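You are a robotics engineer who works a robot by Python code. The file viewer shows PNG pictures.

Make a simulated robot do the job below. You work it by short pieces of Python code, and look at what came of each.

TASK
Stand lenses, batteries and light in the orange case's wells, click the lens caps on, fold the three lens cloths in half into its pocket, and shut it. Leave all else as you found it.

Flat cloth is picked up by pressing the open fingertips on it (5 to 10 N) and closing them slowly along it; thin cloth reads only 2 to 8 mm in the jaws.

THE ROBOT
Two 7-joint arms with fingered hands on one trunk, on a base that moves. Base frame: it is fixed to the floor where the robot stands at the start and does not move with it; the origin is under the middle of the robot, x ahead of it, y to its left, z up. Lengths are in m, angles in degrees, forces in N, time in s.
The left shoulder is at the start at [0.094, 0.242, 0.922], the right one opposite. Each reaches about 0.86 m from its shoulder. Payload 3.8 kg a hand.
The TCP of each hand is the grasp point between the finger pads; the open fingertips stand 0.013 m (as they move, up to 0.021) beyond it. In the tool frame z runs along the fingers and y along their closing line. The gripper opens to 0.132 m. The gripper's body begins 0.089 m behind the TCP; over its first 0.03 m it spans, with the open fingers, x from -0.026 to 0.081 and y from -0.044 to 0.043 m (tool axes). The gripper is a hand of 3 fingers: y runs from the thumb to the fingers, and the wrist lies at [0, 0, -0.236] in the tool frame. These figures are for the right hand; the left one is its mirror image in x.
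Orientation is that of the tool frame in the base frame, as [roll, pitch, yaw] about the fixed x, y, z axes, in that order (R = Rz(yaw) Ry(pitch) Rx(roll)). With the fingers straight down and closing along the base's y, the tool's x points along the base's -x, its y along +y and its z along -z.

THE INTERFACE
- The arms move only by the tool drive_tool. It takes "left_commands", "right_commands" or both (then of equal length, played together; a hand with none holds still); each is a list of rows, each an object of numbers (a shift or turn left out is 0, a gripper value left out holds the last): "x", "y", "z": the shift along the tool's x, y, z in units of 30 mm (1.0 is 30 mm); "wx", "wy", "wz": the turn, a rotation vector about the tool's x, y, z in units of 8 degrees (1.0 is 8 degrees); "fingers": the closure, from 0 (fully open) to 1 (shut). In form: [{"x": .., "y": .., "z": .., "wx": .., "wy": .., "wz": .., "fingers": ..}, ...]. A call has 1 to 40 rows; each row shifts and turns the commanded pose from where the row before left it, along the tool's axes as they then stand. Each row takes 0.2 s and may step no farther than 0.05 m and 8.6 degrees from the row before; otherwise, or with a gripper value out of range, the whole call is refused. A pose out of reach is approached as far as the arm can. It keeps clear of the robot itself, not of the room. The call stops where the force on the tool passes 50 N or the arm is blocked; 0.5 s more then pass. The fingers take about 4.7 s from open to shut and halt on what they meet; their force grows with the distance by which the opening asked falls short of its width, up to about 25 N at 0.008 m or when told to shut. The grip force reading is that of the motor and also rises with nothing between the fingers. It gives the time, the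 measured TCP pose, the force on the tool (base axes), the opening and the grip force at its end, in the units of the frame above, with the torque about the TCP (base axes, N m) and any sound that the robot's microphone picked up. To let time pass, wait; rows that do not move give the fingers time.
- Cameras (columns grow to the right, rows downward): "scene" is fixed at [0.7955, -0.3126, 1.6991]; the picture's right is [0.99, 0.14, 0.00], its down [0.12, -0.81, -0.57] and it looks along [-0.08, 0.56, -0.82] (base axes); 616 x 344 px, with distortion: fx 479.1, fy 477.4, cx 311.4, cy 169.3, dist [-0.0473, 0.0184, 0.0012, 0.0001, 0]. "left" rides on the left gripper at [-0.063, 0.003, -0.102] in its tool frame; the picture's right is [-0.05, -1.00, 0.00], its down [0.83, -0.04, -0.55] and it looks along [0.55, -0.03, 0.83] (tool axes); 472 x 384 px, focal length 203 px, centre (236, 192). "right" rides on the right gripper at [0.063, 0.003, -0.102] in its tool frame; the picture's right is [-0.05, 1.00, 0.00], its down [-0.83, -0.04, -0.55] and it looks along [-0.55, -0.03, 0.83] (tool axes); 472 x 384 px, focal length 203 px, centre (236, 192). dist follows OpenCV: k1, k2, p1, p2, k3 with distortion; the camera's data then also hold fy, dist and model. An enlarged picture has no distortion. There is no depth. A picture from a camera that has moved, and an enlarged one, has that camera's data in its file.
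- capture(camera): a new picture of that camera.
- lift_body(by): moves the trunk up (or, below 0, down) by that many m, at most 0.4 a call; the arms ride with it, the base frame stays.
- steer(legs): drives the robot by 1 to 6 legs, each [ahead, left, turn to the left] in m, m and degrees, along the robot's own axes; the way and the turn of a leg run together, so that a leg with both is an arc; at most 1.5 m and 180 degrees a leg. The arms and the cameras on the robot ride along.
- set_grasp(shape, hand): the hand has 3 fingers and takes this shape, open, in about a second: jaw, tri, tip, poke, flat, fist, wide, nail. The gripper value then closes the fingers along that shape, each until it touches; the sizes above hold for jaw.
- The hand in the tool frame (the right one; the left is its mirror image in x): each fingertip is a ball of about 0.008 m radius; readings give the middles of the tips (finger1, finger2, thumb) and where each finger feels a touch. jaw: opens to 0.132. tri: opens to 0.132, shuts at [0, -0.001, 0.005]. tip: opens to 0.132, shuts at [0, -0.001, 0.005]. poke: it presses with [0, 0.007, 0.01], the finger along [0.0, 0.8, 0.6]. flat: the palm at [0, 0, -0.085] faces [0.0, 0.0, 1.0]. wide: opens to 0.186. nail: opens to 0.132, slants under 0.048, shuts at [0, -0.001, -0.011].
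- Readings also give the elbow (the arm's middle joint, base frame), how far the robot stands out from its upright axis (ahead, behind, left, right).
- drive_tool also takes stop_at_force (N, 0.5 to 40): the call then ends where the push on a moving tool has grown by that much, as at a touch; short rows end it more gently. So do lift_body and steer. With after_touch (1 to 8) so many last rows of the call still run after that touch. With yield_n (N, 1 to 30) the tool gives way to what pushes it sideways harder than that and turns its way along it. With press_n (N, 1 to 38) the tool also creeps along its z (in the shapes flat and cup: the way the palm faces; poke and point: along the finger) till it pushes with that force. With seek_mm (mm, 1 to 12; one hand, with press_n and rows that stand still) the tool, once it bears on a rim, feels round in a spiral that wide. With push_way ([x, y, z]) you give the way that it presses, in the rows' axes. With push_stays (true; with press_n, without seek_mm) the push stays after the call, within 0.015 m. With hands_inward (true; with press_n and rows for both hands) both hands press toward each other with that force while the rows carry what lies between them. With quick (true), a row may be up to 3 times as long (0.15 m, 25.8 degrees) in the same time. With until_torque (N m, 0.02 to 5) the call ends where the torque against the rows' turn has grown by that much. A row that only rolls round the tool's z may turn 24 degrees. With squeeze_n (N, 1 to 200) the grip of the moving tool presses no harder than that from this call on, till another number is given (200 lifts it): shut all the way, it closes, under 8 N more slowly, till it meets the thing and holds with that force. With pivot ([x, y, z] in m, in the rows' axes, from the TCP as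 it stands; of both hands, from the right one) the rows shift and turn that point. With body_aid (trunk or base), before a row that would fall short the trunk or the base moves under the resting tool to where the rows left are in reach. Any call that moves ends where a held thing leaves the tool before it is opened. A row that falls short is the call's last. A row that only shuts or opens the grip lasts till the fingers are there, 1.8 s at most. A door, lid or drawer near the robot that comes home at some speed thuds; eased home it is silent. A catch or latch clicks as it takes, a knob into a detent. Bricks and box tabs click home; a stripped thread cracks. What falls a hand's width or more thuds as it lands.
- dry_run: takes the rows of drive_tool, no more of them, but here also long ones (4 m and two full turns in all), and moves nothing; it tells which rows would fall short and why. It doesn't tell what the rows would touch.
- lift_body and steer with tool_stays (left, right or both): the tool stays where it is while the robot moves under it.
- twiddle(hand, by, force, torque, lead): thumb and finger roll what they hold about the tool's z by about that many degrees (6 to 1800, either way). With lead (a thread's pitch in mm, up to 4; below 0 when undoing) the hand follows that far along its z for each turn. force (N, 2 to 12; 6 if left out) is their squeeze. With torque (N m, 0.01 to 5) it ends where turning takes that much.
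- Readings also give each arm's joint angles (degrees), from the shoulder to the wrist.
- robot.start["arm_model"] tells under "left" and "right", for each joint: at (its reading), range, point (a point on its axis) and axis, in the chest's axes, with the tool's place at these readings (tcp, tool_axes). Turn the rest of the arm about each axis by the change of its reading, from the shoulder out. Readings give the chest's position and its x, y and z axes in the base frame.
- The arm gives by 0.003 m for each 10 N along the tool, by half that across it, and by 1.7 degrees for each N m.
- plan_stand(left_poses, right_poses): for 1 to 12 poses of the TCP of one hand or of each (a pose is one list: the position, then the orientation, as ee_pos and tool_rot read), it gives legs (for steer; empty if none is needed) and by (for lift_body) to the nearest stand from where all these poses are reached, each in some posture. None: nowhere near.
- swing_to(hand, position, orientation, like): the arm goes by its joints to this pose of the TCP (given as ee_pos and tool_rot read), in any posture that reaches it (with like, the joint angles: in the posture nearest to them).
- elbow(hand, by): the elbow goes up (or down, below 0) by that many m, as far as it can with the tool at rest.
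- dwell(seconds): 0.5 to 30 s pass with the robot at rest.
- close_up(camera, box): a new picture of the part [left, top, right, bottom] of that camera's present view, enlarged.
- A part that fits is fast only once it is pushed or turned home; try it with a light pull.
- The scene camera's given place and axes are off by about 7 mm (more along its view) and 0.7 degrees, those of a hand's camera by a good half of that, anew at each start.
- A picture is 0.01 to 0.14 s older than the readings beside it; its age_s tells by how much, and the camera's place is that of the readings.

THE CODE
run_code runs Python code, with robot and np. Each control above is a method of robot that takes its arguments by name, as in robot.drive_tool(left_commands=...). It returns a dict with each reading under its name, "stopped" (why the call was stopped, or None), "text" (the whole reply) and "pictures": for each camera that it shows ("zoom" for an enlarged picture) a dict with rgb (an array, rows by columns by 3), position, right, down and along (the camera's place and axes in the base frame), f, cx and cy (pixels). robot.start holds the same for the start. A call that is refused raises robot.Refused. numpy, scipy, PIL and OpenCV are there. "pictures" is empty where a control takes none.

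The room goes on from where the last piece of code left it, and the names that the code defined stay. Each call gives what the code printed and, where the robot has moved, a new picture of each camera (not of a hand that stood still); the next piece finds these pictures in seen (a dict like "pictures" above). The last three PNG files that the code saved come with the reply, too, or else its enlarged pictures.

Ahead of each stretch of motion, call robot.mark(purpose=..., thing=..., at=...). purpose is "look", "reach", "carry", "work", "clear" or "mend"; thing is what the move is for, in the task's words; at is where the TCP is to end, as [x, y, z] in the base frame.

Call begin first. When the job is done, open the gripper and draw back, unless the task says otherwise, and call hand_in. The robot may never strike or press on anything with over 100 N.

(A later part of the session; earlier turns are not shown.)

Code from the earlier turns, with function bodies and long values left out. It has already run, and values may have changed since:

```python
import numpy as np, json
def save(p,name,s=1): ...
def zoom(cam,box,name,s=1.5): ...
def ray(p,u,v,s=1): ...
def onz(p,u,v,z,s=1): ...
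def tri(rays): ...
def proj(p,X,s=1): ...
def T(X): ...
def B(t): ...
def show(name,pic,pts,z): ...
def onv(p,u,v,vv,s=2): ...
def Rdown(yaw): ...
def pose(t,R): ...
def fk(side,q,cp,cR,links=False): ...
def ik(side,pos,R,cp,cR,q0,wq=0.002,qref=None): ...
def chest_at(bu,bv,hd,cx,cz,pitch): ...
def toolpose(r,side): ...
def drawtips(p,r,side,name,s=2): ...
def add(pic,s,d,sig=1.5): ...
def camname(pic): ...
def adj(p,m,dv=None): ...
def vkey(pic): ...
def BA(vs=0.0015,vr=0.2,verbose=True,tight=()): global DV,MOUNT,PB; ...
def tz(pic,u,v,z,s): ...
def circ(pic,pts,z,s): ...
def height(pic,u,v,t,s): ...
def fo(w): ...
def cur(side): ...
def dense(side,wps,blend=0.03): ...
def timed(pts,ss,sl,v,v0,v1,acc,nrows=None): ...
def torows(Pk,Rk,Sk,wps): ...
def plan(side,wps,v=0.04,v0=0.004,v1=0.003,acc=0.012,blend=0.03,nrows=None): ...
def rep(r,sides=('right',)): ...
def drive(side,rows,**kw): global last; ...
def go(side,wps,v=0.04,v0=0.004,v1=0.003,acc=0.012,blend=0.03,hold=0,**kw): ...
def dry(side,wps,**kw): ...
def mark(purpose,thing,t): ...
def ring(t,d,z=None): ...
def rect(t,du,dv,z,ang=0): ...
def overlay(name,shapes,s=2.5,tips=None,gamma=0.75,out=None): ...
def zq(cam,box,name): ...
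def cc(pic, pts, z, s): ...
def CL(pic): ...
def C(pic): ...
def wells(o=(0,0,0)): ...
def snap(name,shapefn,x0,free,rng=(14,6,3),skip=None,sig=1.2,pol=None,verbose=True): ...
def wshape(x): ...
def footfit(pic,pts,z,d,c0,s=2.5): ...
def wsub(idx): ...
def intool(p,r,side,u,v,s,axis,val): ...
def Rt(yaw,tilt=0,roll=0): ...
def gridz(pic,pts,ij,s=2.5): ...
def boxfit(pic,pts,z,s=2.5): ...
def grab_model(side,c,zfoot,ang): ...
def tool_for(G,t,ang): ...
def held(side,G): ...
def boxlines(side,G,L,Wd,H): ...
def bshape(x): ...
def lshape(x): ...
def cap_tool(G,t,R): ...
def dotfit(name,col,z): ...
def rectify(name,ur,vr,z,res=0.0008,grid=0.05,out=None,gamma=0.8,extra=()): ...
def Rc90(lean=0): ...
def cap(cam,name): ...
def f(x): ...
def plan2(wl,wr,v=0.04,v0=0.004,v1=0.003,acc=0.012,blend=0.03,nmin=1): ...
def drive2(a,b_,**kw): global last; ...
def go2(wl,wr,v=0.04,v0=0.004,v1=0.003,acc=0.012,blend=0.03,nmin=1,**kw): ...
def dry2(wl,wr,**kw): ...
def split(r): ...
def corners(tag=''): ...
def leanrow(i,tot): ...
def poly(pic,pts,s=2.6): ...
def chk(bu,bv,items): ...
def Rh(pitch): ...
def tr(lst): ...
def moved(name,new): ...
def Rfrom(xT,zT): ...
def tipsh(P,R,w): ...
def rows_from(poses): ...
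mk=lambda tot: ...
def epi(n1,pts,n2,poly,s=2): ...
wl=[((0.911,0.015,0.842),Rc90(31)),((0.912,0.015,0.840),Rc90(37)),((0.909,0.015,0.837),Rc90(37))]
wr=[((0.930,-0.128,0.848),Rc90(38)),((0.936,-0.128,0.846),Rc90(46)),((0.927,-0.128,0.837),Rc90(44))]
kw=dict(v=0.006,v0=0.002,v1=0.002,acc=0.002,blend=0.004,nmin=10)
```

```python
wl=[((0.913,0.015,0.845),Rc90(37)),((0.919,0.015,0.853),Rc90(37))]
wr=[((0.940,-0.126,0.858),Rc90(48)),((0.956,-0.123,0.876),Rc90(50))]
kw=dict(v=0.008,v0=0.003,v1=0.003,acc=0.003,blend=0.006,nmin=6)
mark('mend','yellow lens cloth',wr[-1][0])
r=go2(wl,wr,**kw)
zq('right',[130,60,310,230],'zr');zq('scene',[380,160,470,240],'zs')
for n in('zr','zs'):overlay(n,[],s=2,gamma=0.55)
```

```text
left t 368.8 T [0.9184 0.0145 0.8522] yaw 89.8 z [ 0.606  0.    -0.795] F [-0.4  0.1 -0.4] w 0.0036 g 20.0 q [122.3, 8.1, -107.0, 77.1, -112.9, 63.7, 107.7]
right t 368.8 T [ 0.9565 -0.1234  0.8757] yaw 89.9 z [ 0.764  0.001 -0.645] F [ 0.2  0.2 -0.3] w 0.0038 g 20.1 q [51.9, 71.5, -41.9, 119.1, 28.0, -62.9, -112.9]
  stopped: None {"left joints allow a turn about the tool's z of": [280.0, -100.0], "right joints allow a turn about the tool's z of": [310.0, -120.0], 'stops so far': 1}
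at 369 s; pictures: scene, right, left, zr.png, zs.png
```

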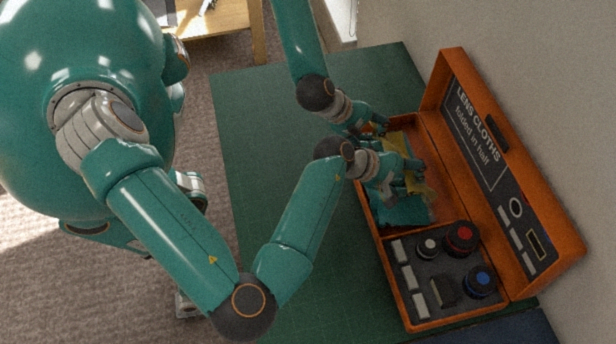

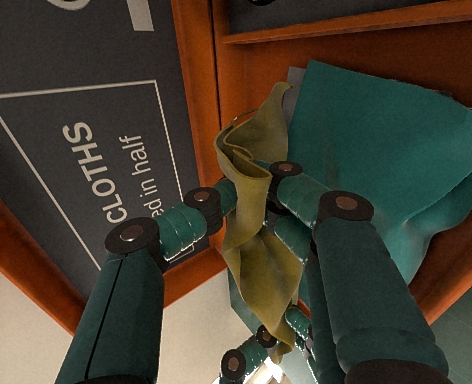

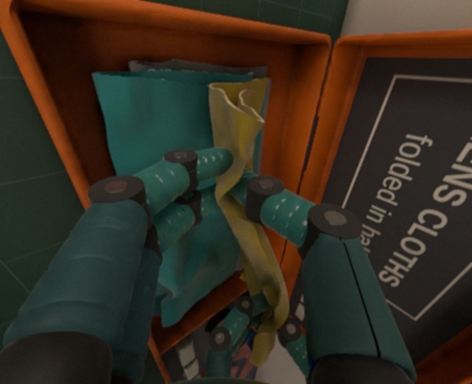

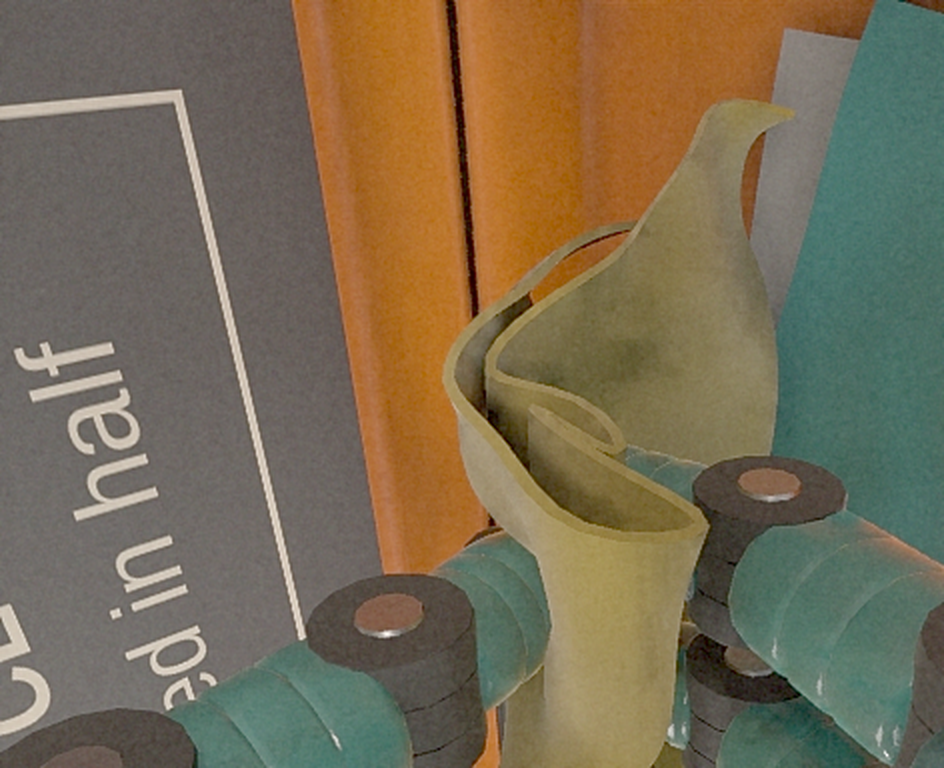

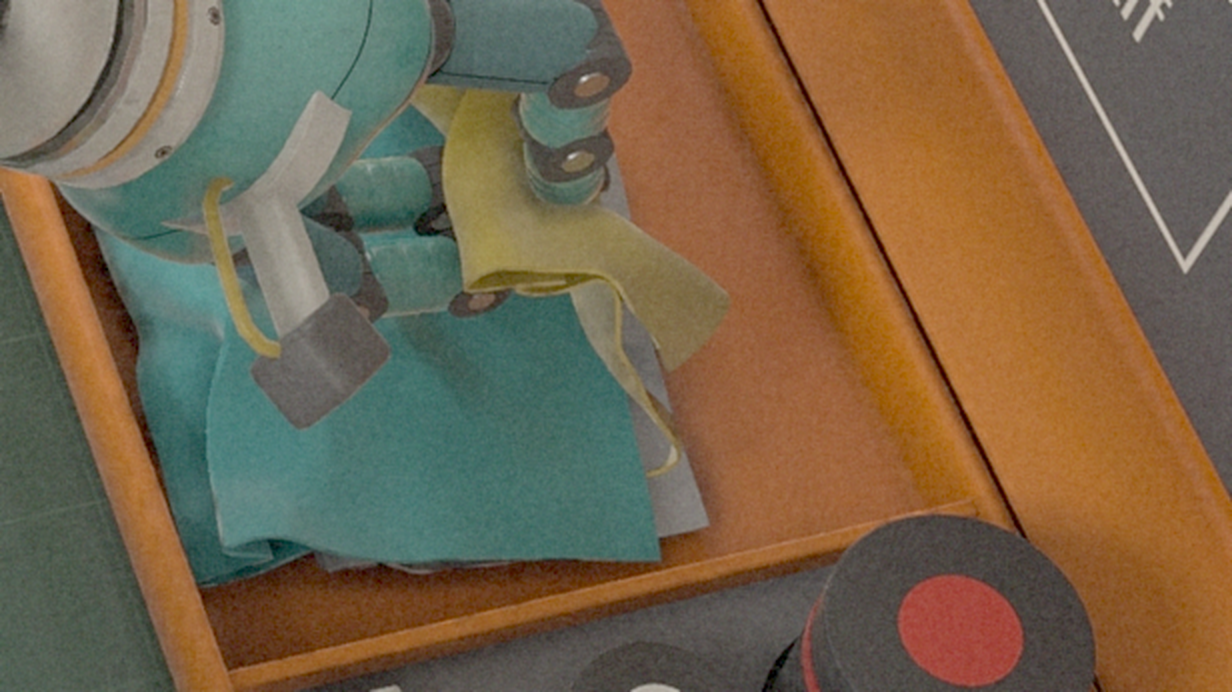

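```python
wl=[((0.919,0.015,0.846),Rc90(37)),((0.911,0.015,0.841),Rc90(37)),((0.903,0.015,0.837),Rc90(35))]
wr=[((0.957,-0.125,0.858),Rc90(50)),((0.936,-0.128,0.846),Rc90(47)),((0.914,-0.130,0.839),Rc90(42))]
kw=dict(v=0.006,v0=0.003,v1=0.002,acc=0.002,blend=0.008,nmin=8)
mark('carry','yellow lens cloth',wr[-1][0])
r=go2(wl,wr,**kw)
zq('right',[110,50,310,240],'zr');zq('scene',[365,160,455,240],'zs');zq('left',[195,40,385,210],'zl')
for n in('zr','zs','zl'):overlay(n,[],s=2,gamma=0.55)
```

```text
left t 371.9 T [0.9033 0.0151 0.8378] yaw 90.2 z [ 0.574  0.006 -0.819] F [ 0.   0.  -0.4] w 0.0036 g 20.3 q [121.1, 7.7, -106.7, 77.9, -112.1, 64.2, 108.3]
right t 371.9 T [ 0.9135 -0.1298  0.8386] yaw 90.2 z [ 0.669 -0.003 -0.743] F [ 0.2  0.3 -0.6] w 0.0038 g 20.1 q [49.1, 74.1, -43.5, 122.2, 32.9, -64.3, -112.8]
  stopped: None {"left joints allow a turn about the tool's z of": [280.0, -100.0], "right joints allow a turn about the tool's z of": [310.0, -120.0], 'stops so far': 1}
at 372 s; pictures: scene, right, left, zr.png, zs.png, zl.png
```

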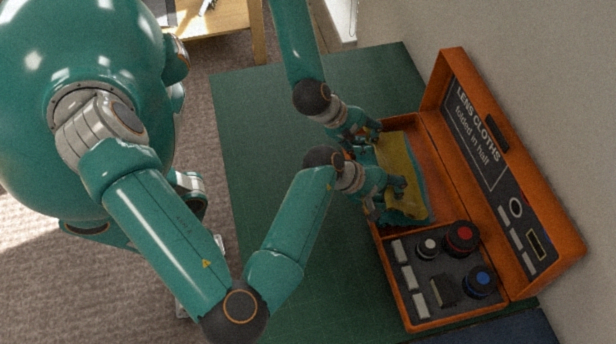

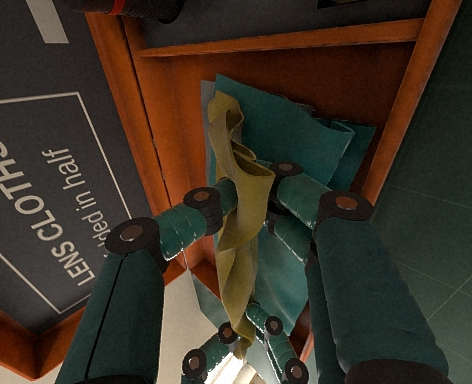

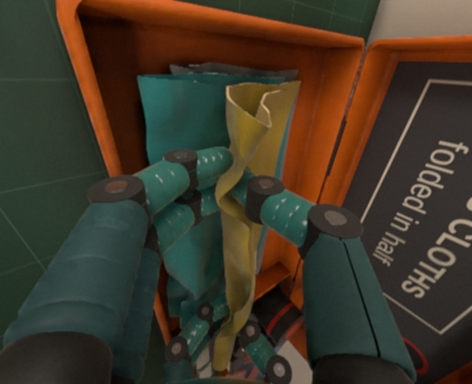

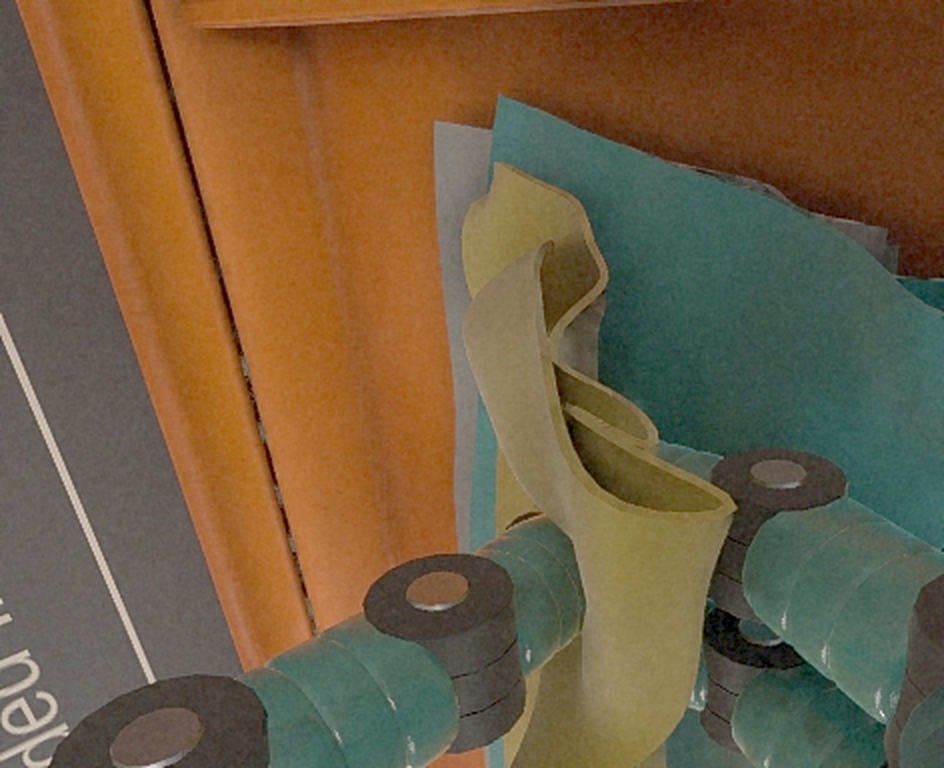

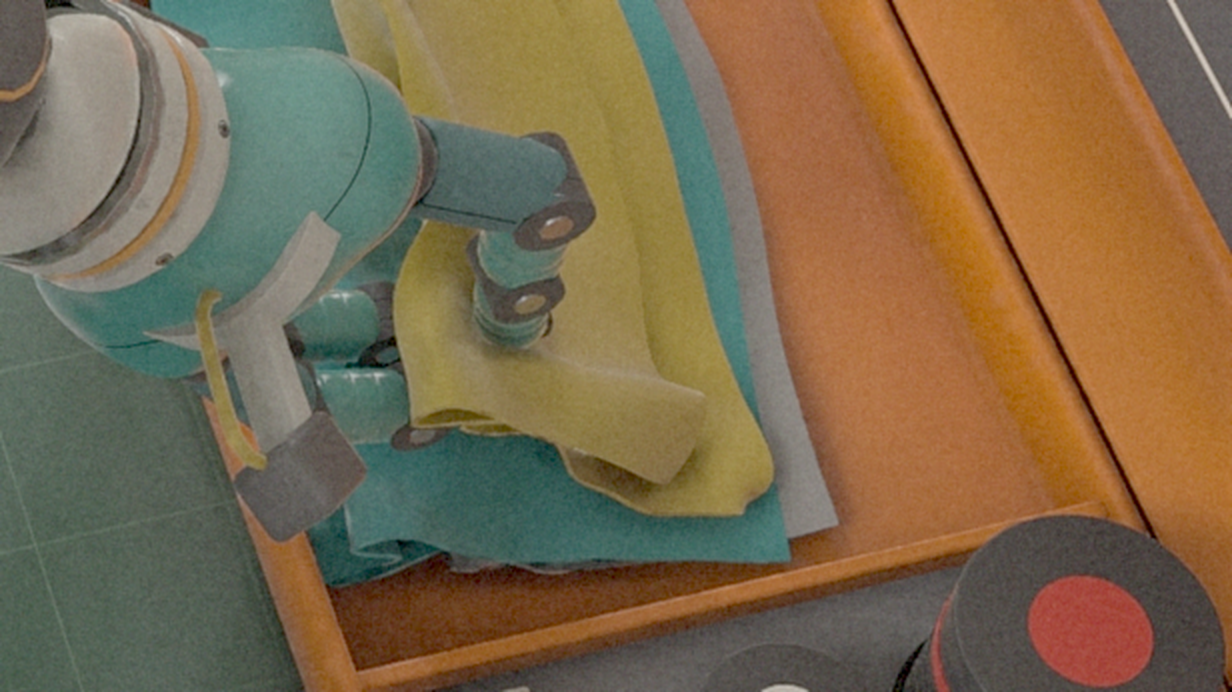

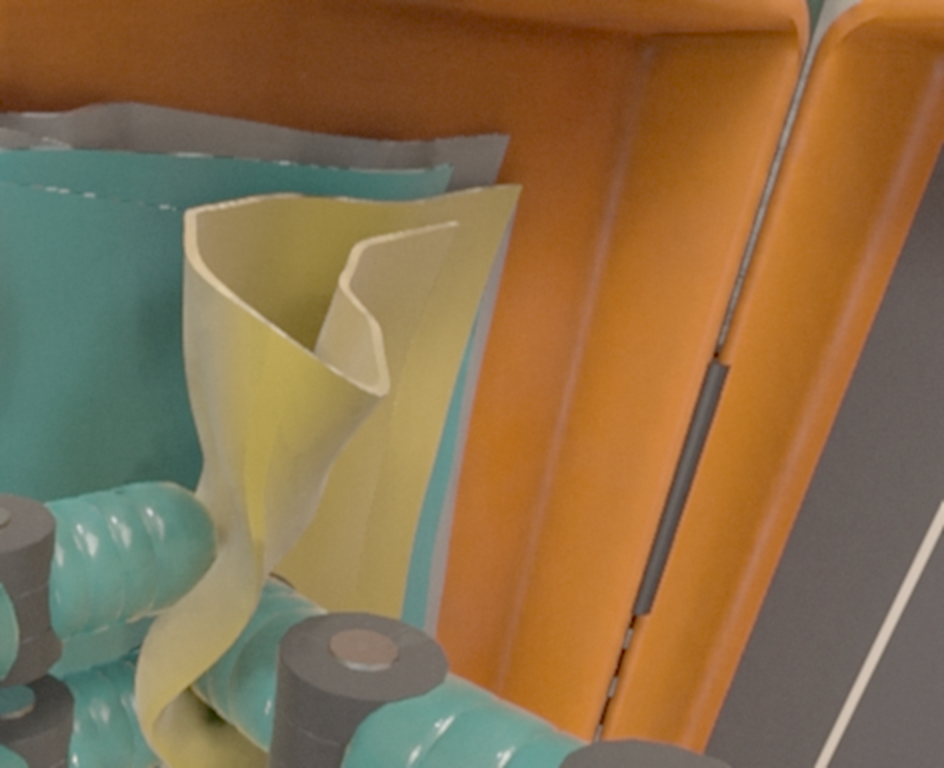

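```python
def relpath(side,l0,offs):
    p0,R0_=cur(side);return [(p0,R0_)]+[(p0+np.array([du,0,dz]),Rc90(l0+dl)) for du,dz,dl in offs]
offs=[(0.002,0.001,0),(0.004,0.003,0),(0.005,0.005,0),(0.005,0.007,0),(0.001,0.011,0),(-0.006,0.017,0),(-0.015,0.024,-1),(-0.025,0.033,-2),(-0.036,0.044,-4),(-0.046,0.057,-7),(-0.054,0.070,-10),(-0.059,0.080,-12),(-0.061,0.085,-13)]
a=rows_from(relpath('left',35,offs));b_=rows_from(relpath('right',42,offs))
ws=[0.012,0.018,0.024,0.029,0.032,0.034,0.036,0.038,0.04,0.04,0.04,0.04,0.04]
for x,y,w in zip(a,b_,ws):x['fingers']=fo(w);y['fingers']=fo(w)
mark('clear','yellow lens cloth',cur('right')[0]+np.array([-0.061,0,0.085]))
r=drive2(a,b_)
cap('scene','s1');cap('left','l1');cap('right','r1')
zq('scene',[345,120,455,240],'zs');overlay('zs',[],s=2,gamma=0.6);overlay('l1',[],s=2);overlay('r1',[],s=2)
```

```text
left t 375.1 T [0.843  0.016  0.9228] yaw 89.7 z [ 0.375 -0.004 -0.927] F [-0.3  0.3 -0.4] w 0.0398 g 0.1 q [128.1, 15.6, -95.6, 85.8, -93.3, 71.1, 98.7]
right t 375.1 T [ 0.8526 -0.1297  0.924 ] yaw 89.9 z [ 0.48   0.005 -0.877] F [ 0.3  0.3 -0.1] w 0.0384 g 0.1 q [58.9, 85.3, -36.9, 130.4, 64.4, -76.7, -117.4]
  stopped: None {"left joints allow a turn about the tool's z of": [270.0, -70.0], "right joints allow a turn about the tool's z of": [310.0, -60.0], 'stops so far': 1}
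at 375 s; pictures: scene, right, left, zs.png, l1.png, r1.png
```

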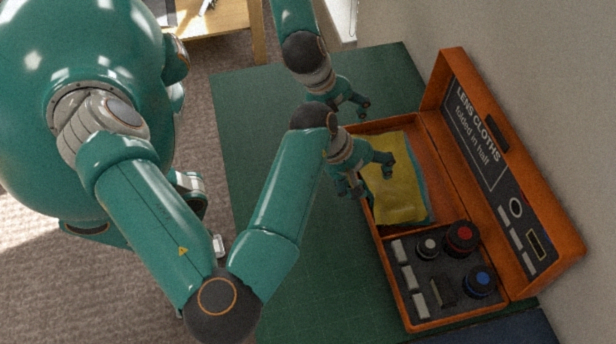

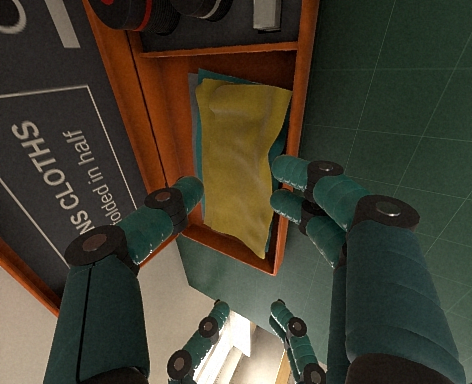

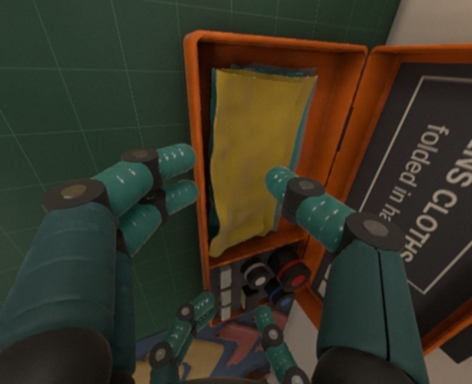

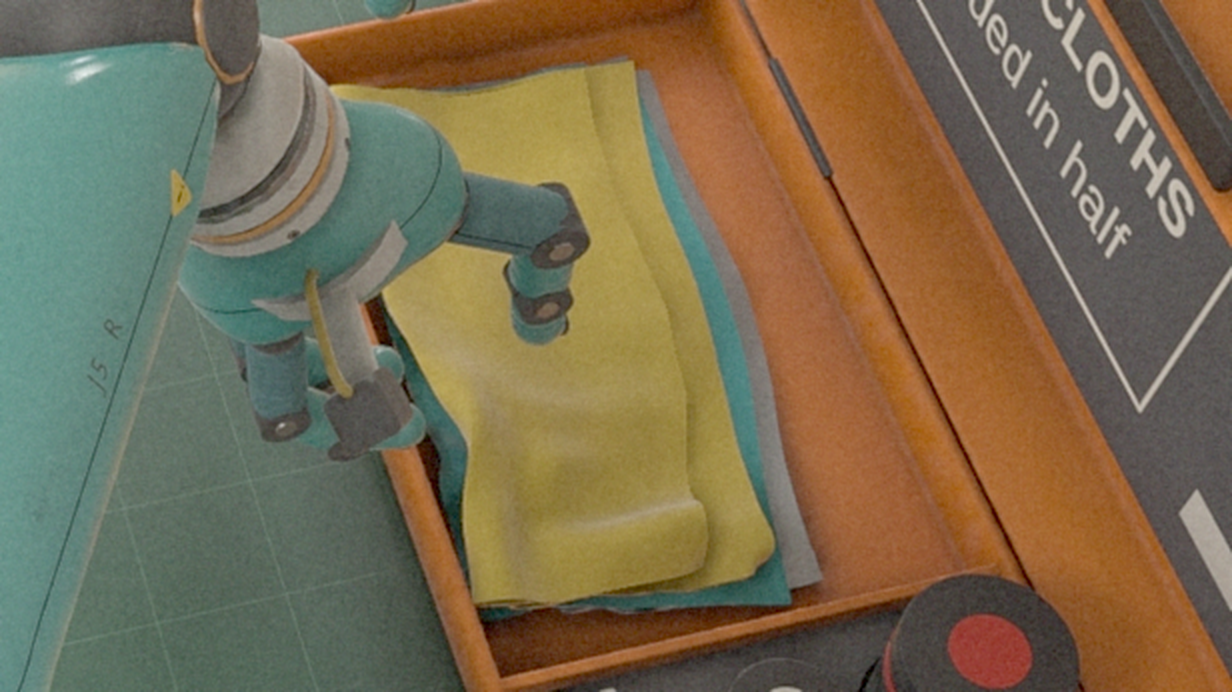

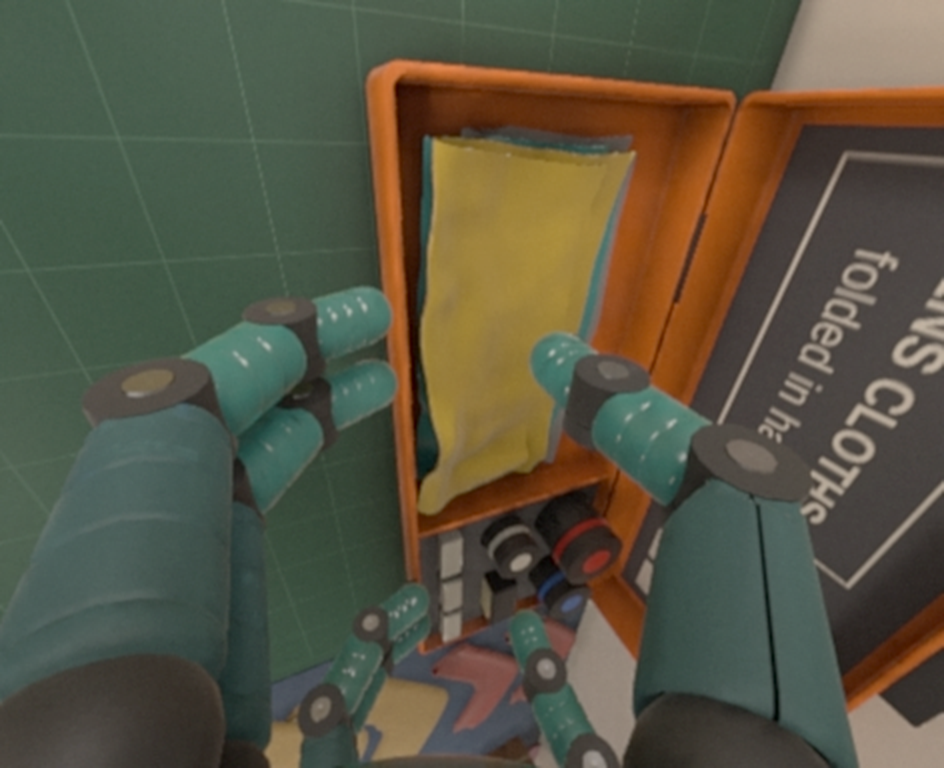

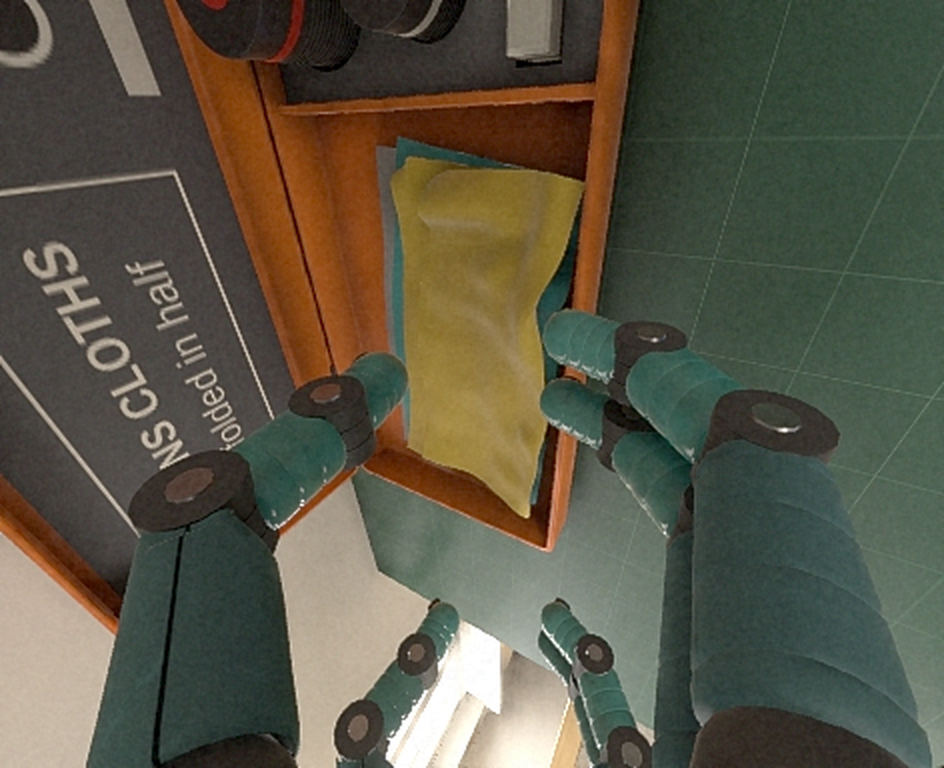

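```python
zq('right',[175,55,315,165],'zr');zq('left',[195,195,295,275],'zl');zq('scene',[365,195,440,240],'zs2')
for n in('zr','zl','zs2'):overlay(n,[],s=2,gamma=0.55)
print('left end',[tz('l1',x,y,0.806,2) for x,y in((432,140),(612,160),(635,152))])
print('right end',[tz('r1',x,y,0.81,2) for x,y in((585,182),(425,180),(400,165))])
print('fold R',tr([('r1',585,182,2),('zs',474,602,2)]))
```

```text
left end [array([0.8718, 0.0649, 0.806 ]), array([0.9769, 0.0572, 0.806 ]), array([0.9919, 0.0613, 0.806 ])]
right end [array([ 0.8565, -0.1674,  0.81  ]), array([ 0.9426, -0.1664,  0.81  ]), array([ 0.958 , -0.1733,  0.81  ])]
fold R (array([ 0.8563, -0.1684,  0.8164]), array([0.0015, 0.0015]))
at 375 s; pictures: zr.png, zl.png, zs2.png
```

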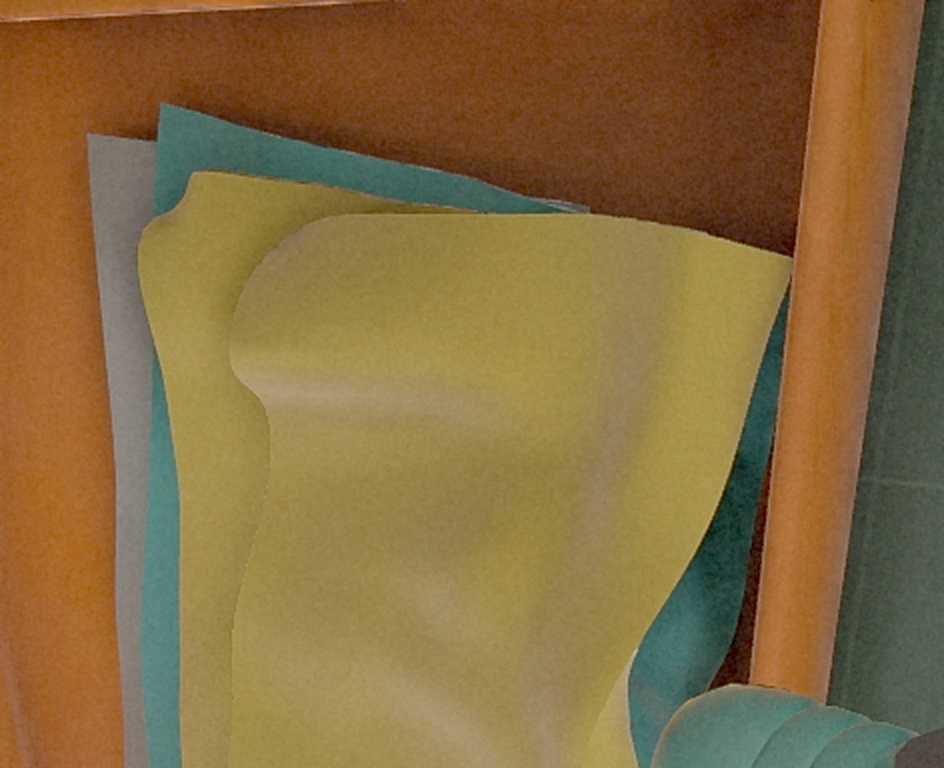

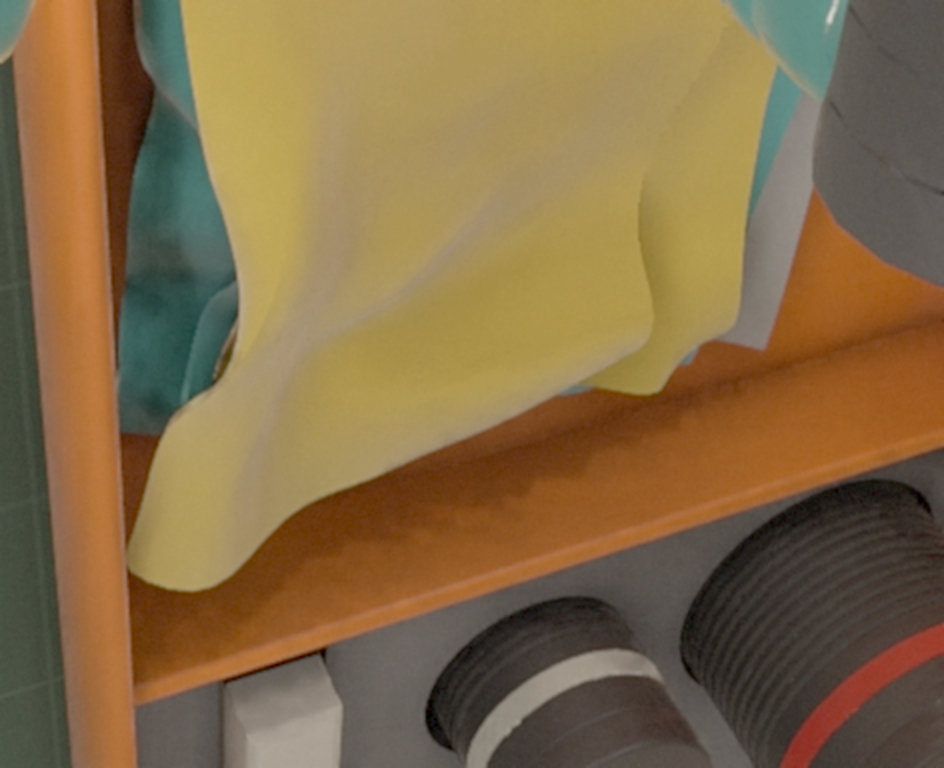

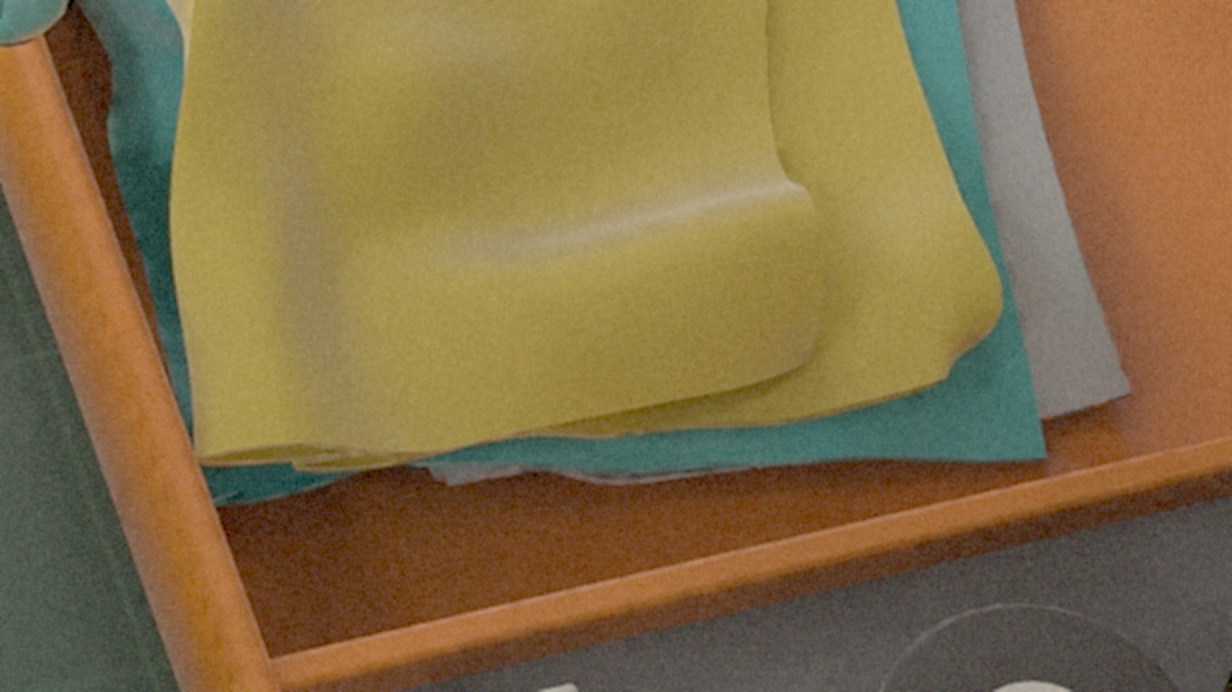

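```python
print('hinge a',tr([('zs',775,60,2),('l1',703,215,2)]),'hinge b',tr([('zs',828,177,2),('l1',677,302,2)]))
zq('scene',[470,100,530,165],'zt');overlay('zt',[],s=2,gamma=0.6)
zq('left',[330,95,370,165],'zh');overlay('zh',[],s=2,gamma=0.6)
zq('scene',[405,115,455,165],'zh2');overlay('zh2',[],s=2,gamma=0.6)
```

```text
hinge a (array([1.0498, 0.0303, 0.8215]), array([0.0049, 0.0049])) hinge b (array([ 1.0491, -0.0286,  0.8221]), array([0.0028, 0.0028]))
at 375 s; pictures: zt.png, zh.png, zh2.png
```

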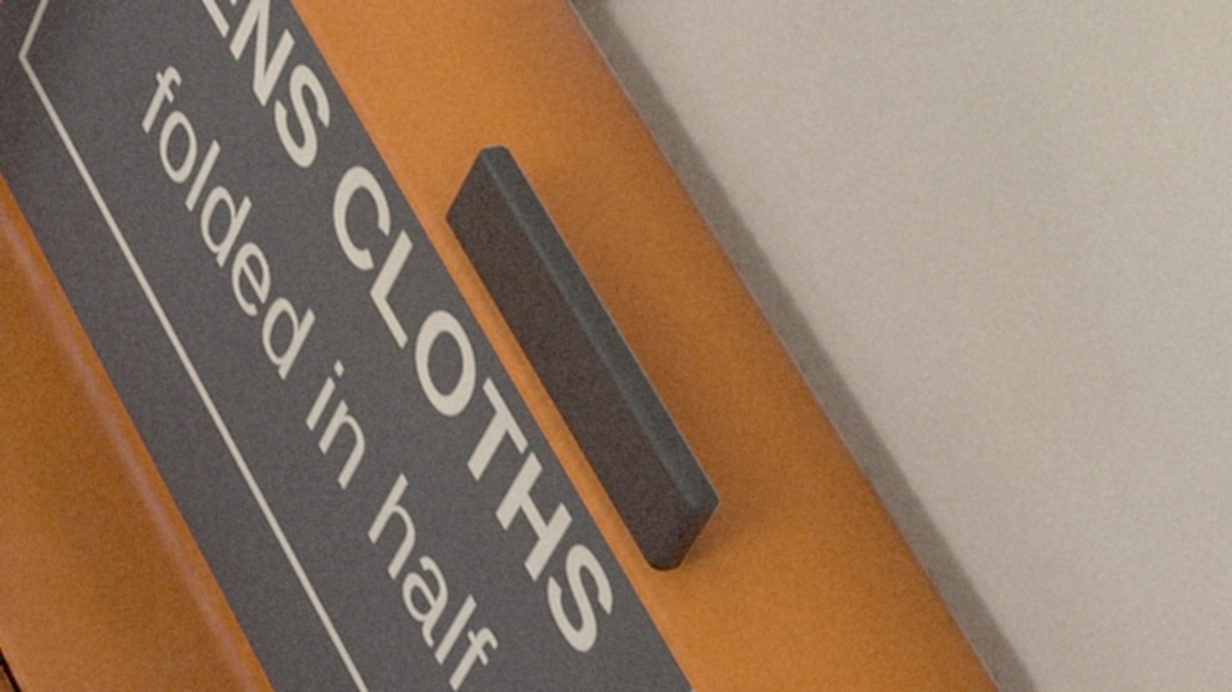

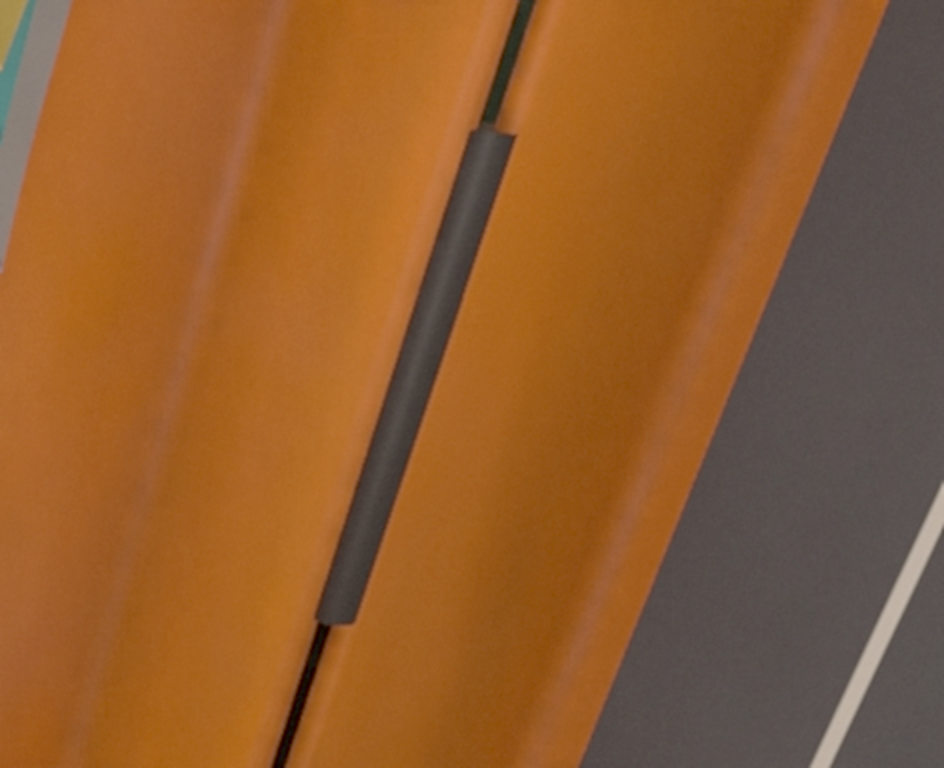

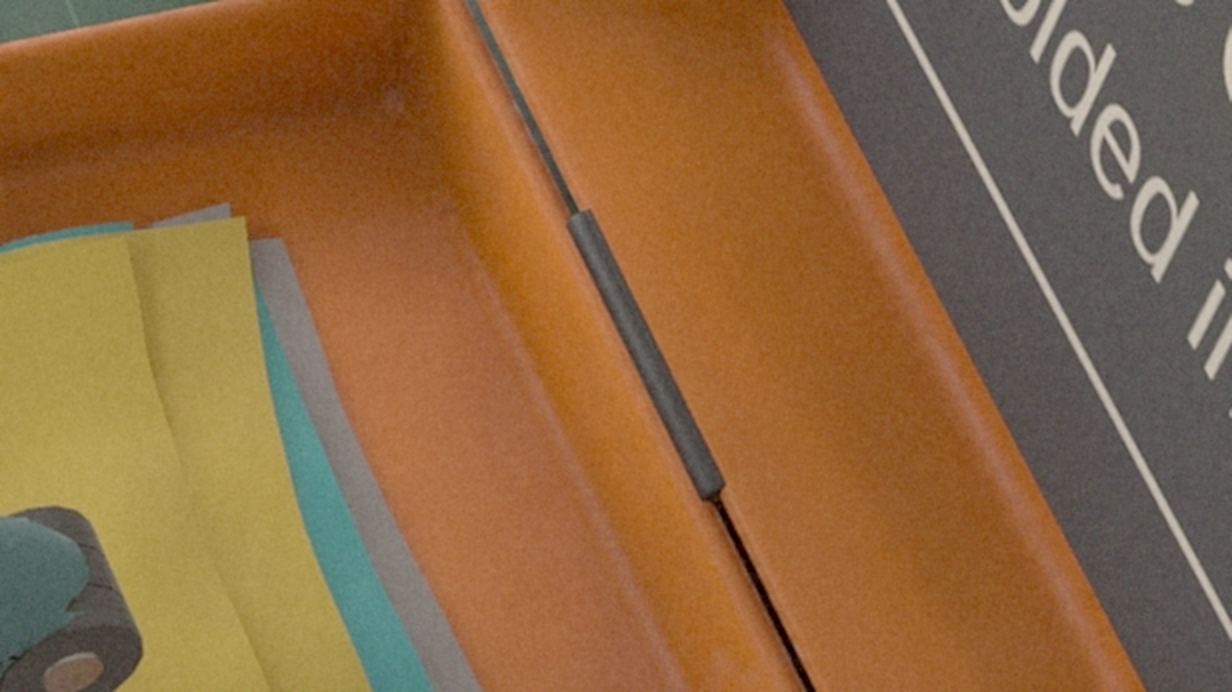

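```python
H=np.array([1.050,0.8205])
def arc(G0,v,l0,l1,phis,tot=93.5):
    out=[]
    for ph in phis:
        c,s=np.cos(np.radians(ph)),np.sin(np.radians(ph));d=np.array(G0)-H
        g=H+np.array([c*d[0]-s*d[1],s*d[0]+c*d[1]])
        R=Rc90(l0+(l1-l0)*ph/tot)
        out.append((np.array([g[0],v,g[1]])-0.003*T(R[:,2]),R))
    return out
A=arc((1.071,1.0295),-0.145,14,62,np.linspace(0,93.5,8))
for p,R in A:print(p)
pre=[((0.95,-0.135,1.05),Rc90(22),fo(0.03)),((1.055,-0.145,1.075),Rc90(14),fo(0.03))]
dry('right',pre+A)
rows,_=plan('right',pre+A);r=robot.dry_run(right_commands=rows);print(r['text'])
dry('left',[((0.74,0.2,0.98),Rc90(10))])
```

```text
[ 1.0703 -0.145   1.0324]
[ 1.0211 -0.145   1.0315]
[ 0.9734 -0.145   1.0193]
[ 0.9298 -0.145   0.9964]
[ 0.8927 -0.145   0.9641]
[ 0.864  -0.145   0.9242]
[ 0.8452 -0.145   0.8787]
[ 0.8375 -0.145   0.8301]
19 every row is in reach
right fingertips at the last pose, as now bent (base frame): [[0.829, 0.162, 0.803], [0.82, 0.184, 0.803], [0.848, 0.183, 0.854]]
every row is in reach
right fingertips at the last pose, as now bent (base frame): [[0.829, 0.162, 0.803], [0.82, 0.184, 0.803], [0.848, 0.183, 0.854]]
9 every row is in reach
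left fingertips at the last pose, as now bent (base frame): [[0.583, 0.461, 0.971], [0.592, 0.438, 0.971], [0.64, 0.47, 0.981]]
at 375 s; pictures: scene
```

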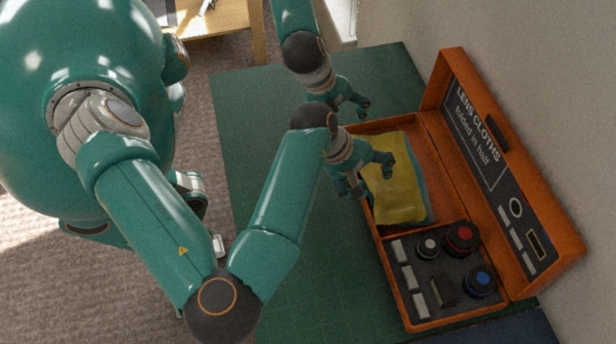

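```python
wl=[((0.79,0.11,0.965),Rc90(15),fo(0.05)),((0.74,0.20,0.98),Rc90(10),fo(0.05))]
wr=[((0.95,-0.138,1.05),Rc90(21),fo(0.03)),((1.058,-0.145,1.075),Rc90(14),fo(0.03))]
mark('reach','orange case lid',wr[-1][0])
r=go2(wl,wr,v=0.035,blend=0.05)
zq('right',[170,60,320,260],'zr');zq('scene',[470,90,545,165],'zs')
overlay('zr',[],s=2,gamma=0.6,tips='right');overlay('zs',[],s=2,gamma=0.6,tips='right')
```

```text
left t 377.5 T [0.7391 0.1993 0.9797] yaw 90.1 z [ 0.17  -0.003 -0.985] F [ 0.  -0.2 -0.2] w 0.0499 g 0.0 q [130.2, 51.2, -90.2, 126.4, -80.5, 74.3, 100.9]
right t 377.5 T [ 1.0573 -0.1449  1.0758] yaw 90.1 z [ 0.245  0.002 -0.969] F [-0.1  0.1  0. ] w 0.0298 g 0.0 q [105.7, 51.8, -47.1, 48.5, 71.4, -100.5, -163.0]
  stopped: None {"left joints allow a turn about the tool's z of": [270.0, -70.0], "right joints allow a turn about the tool's z of": [350.0, -10.0], 'stops so far': 1}
at 377 s; pictures: scene, right, left, zr.png, zs.png
```

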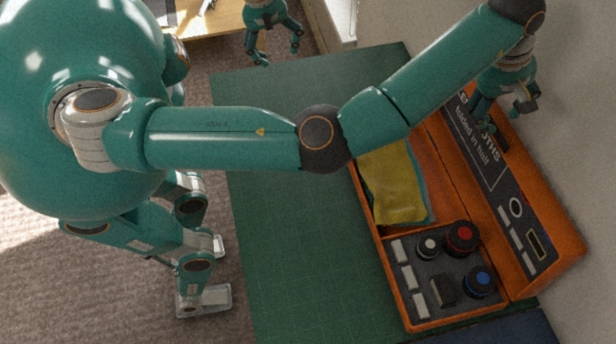

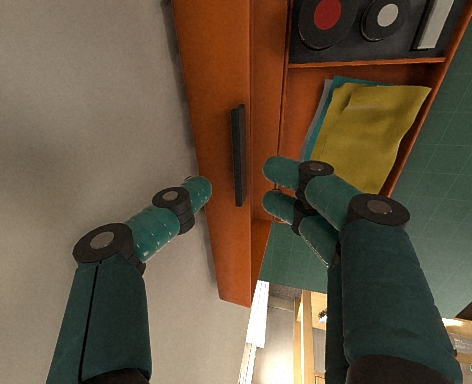

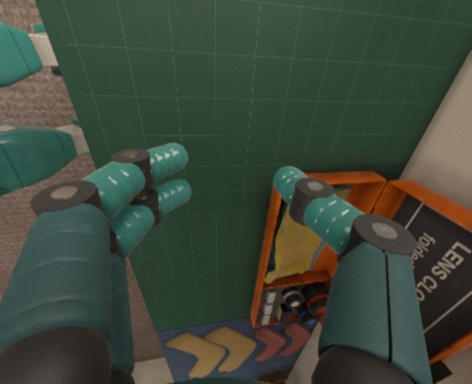

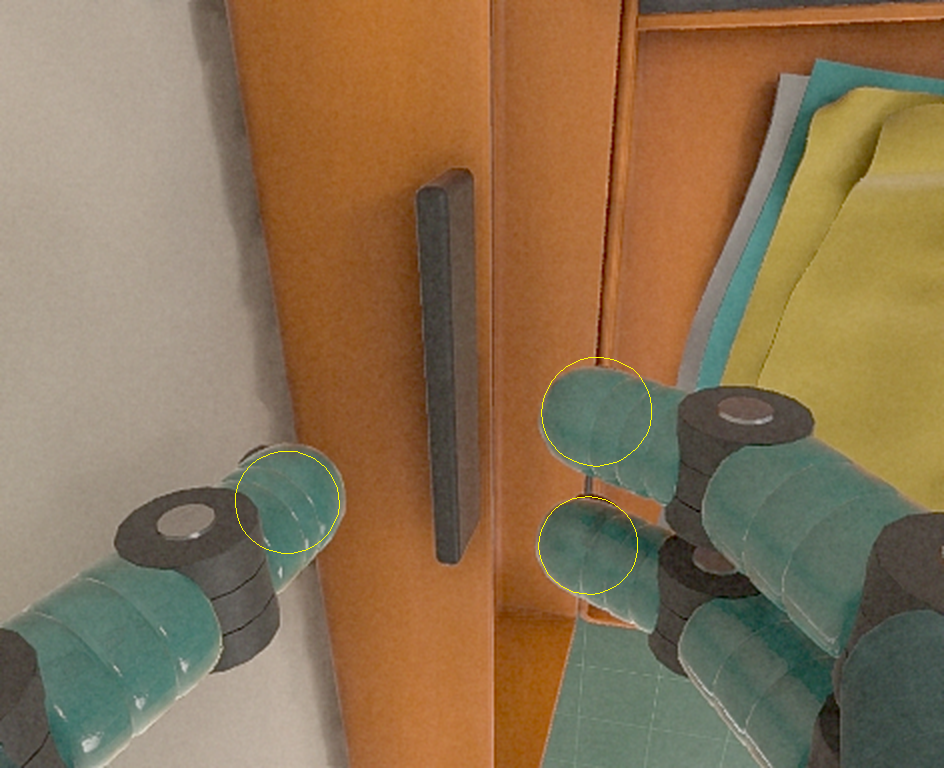

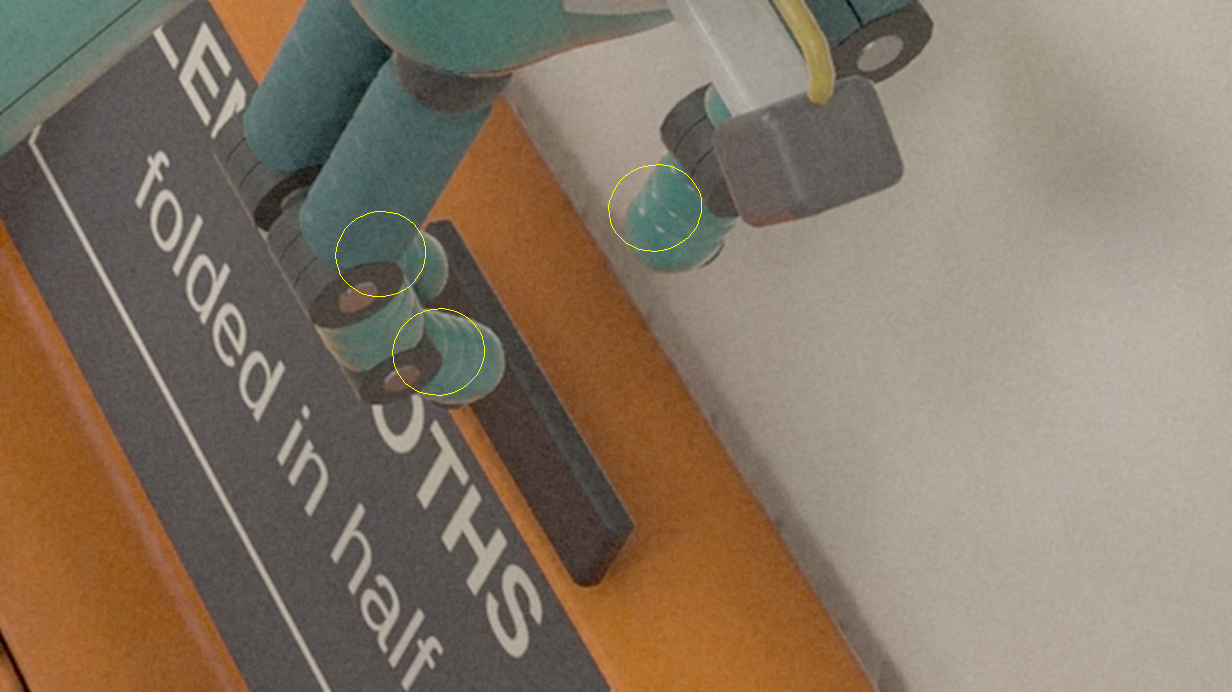

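```python
for o in((0,0),(19,14)):
    print(o)
    for nm,a1,a2 in (('top right end',(430,190),(622,528)),('top left end',(448,562),(440,222)),('root right front',(472,172),(585,585))):
        print(nm,tr([('zr',*a1,2),('zs',a2[0]-o[0],a2[1]-o[1],2)]))
for z in(1.015,1.02):print('lid edge',tz('zr',492,300,z,2),'outer',tz('zr',278,300,z,2))
for z in(0.821,):print('hinge line',tz('zr',612,200,z,2),tz('zr',592,450,z,2),'front rim',)
```

```text
(0, 0)
top right end (array([ 1.0699, -0.1834,  1.0339]), array([0.002, 0.002]))
top left end (array([ 1.0645, -0.1133,  1.0465]), array([0.0017, 0.0017]))
root right front (array([ 1.0663, -0.1842,  1.0187]), array([0.003, 0.003]))
(19, 14)
top right end (array([ 1.0678, -0.1825,  1.0362]), array([0.0001, 0.0001]))
top left end (array([ 1.0672, -0.1049,  1.0383]), array([0.0002, 0.0002]))
root right front (array([ 1.0645, -0.1829,  1.0205]), array([0.0008, 0.0008]))
lid edge [ 1.0614 -0.1564  1.015 ] outer [ 1.1099 -0.1544  1.015 ]
lid edge [ 1.0605 -0.1582  1.02  ] outer [ 1.1074 -0.1563  1.02  ]
hinge line [ 1.0474 -0.1324  0.821 ] [ 1.0478 -0.0117  0.821 ] front rim
at 377 s; pictures: none, as the robot has not moved
```

```python
c=np.array([0.063,0.003,-0.102]);rt=np.array([-0.05,1,0]);dn=np.array([-0.83,-0.04,-0.55]);al=np.array([-0.55,-0.03,0.83])
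def toolpt(px,py,x):
    d=al+(px/2-236)/203*rt+(py/2-192)/203*dn;t=(x-c[0])/d[0];return np.round(c+t*d,4)
for x in(0.019,0.022):
    print(x,'distal',toolpt(575,335,x),toolpt(607,337,x),'prox',toolpt(695,403,x),toolpt(750,415,x))
for x in(0.008,0.011):
    print(x,'thumb distal',toolpt(403,393,x),'prox',toolpt(260,465,x),toolpt(207,480,x))
```

```text
0.019 distal [ 0.019   0.0247 -0.0167] [ 0.019   0.0317 -0.0184] prox [ 0.019   0.0399 -0.0446] [ 0.019   0.0473 -0.0485]
0.022 distal [ 0.022   0.0233 -0.0225] [ 0.022   0.0298 -0.0241] prox [ 0.022   0.0374 -0.0485] [ 0.022   0.0443 -0.0521]
0.008 thumb distal [ 0.008  -0.0167 -0.0217] prox [ 0.008  -0.0417 -0.0445] [ 0.008  -0.0503 -0.0481]
0.011 thumb distal [ 0.011  -0.0157 -0.026 ] prox [ 0.011  -0.0392 -0.0477] [ 0.011  -0.0474 -0.051 ]
at 377 s; pictures: none, as the robot has not moved
```

```python
H=np.array([1.0482,0.8210])
G0=(1.0678,1.031)
def lean_at(ph): return float(np.interp(ph,[0,15,75,93.7],[5,14,70,76]))
def arc(phis,dr=0.0):
    out=[]
    for ph in phis:
        c,s=np.cos(np.radians(ph)),np.sin(np.radians(ph));d=np.array(G0)-H;d=d*(1+dr/np.linalg.norm(d))
        g=H+np.array([c*d[0]-s*d[1],s*d[0]+c*d[1]]);R=Rc90(lean_at(ph))
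        out.append((np.array([g[0],-0.144,g[1]])-0.0035*T(R[:,2]),R))
    return out
A=arc(np.linspace(0,93.7,14));print(A[0][0],A[-1][0])
rows=rows_from([cur('right')]+A)
r=robot.dry_run(right_commands=rows);print(r['text'])
if 'every row' in r['text']:
    mark('reach','orange case lid',A[0][0])
    r=go('right',[(A[0][0]+np.array([-0.001,0,0.018]),A[0][1],fo(0.022)),(A[0][0],A[0][1],fo(0.022))],v=0.01,acc=0.004,blend=0.01)
    zq('right',[170,90,310,260],'zr');zq('scene',[470,100,545,175],'zs')
    overlay('zr',[],s=2,gamma=0.6,tips='right');overlay('zs',[],s=2,gamma=0.6)
```

```text
[ 1.0675 -0.144   1.0345] [ 0.834  -0.144   0.8279]
right hand would fall short: row 1 (row 1: joint 7 at its end (1 is at the shoulder); short by 0.009 m and 2.0 degrees; another posture of the arm reaches the last pose; with body_aid the robot looks for a place from which the rows are in reach)
right fingertips at the last pose, as now bent (base frame): [[0.832, 0.164, 0.805], [0.824, 0.187, 0.804], [0.838, 0.179, 0.85]]
at 377 s; pictures: scene
```

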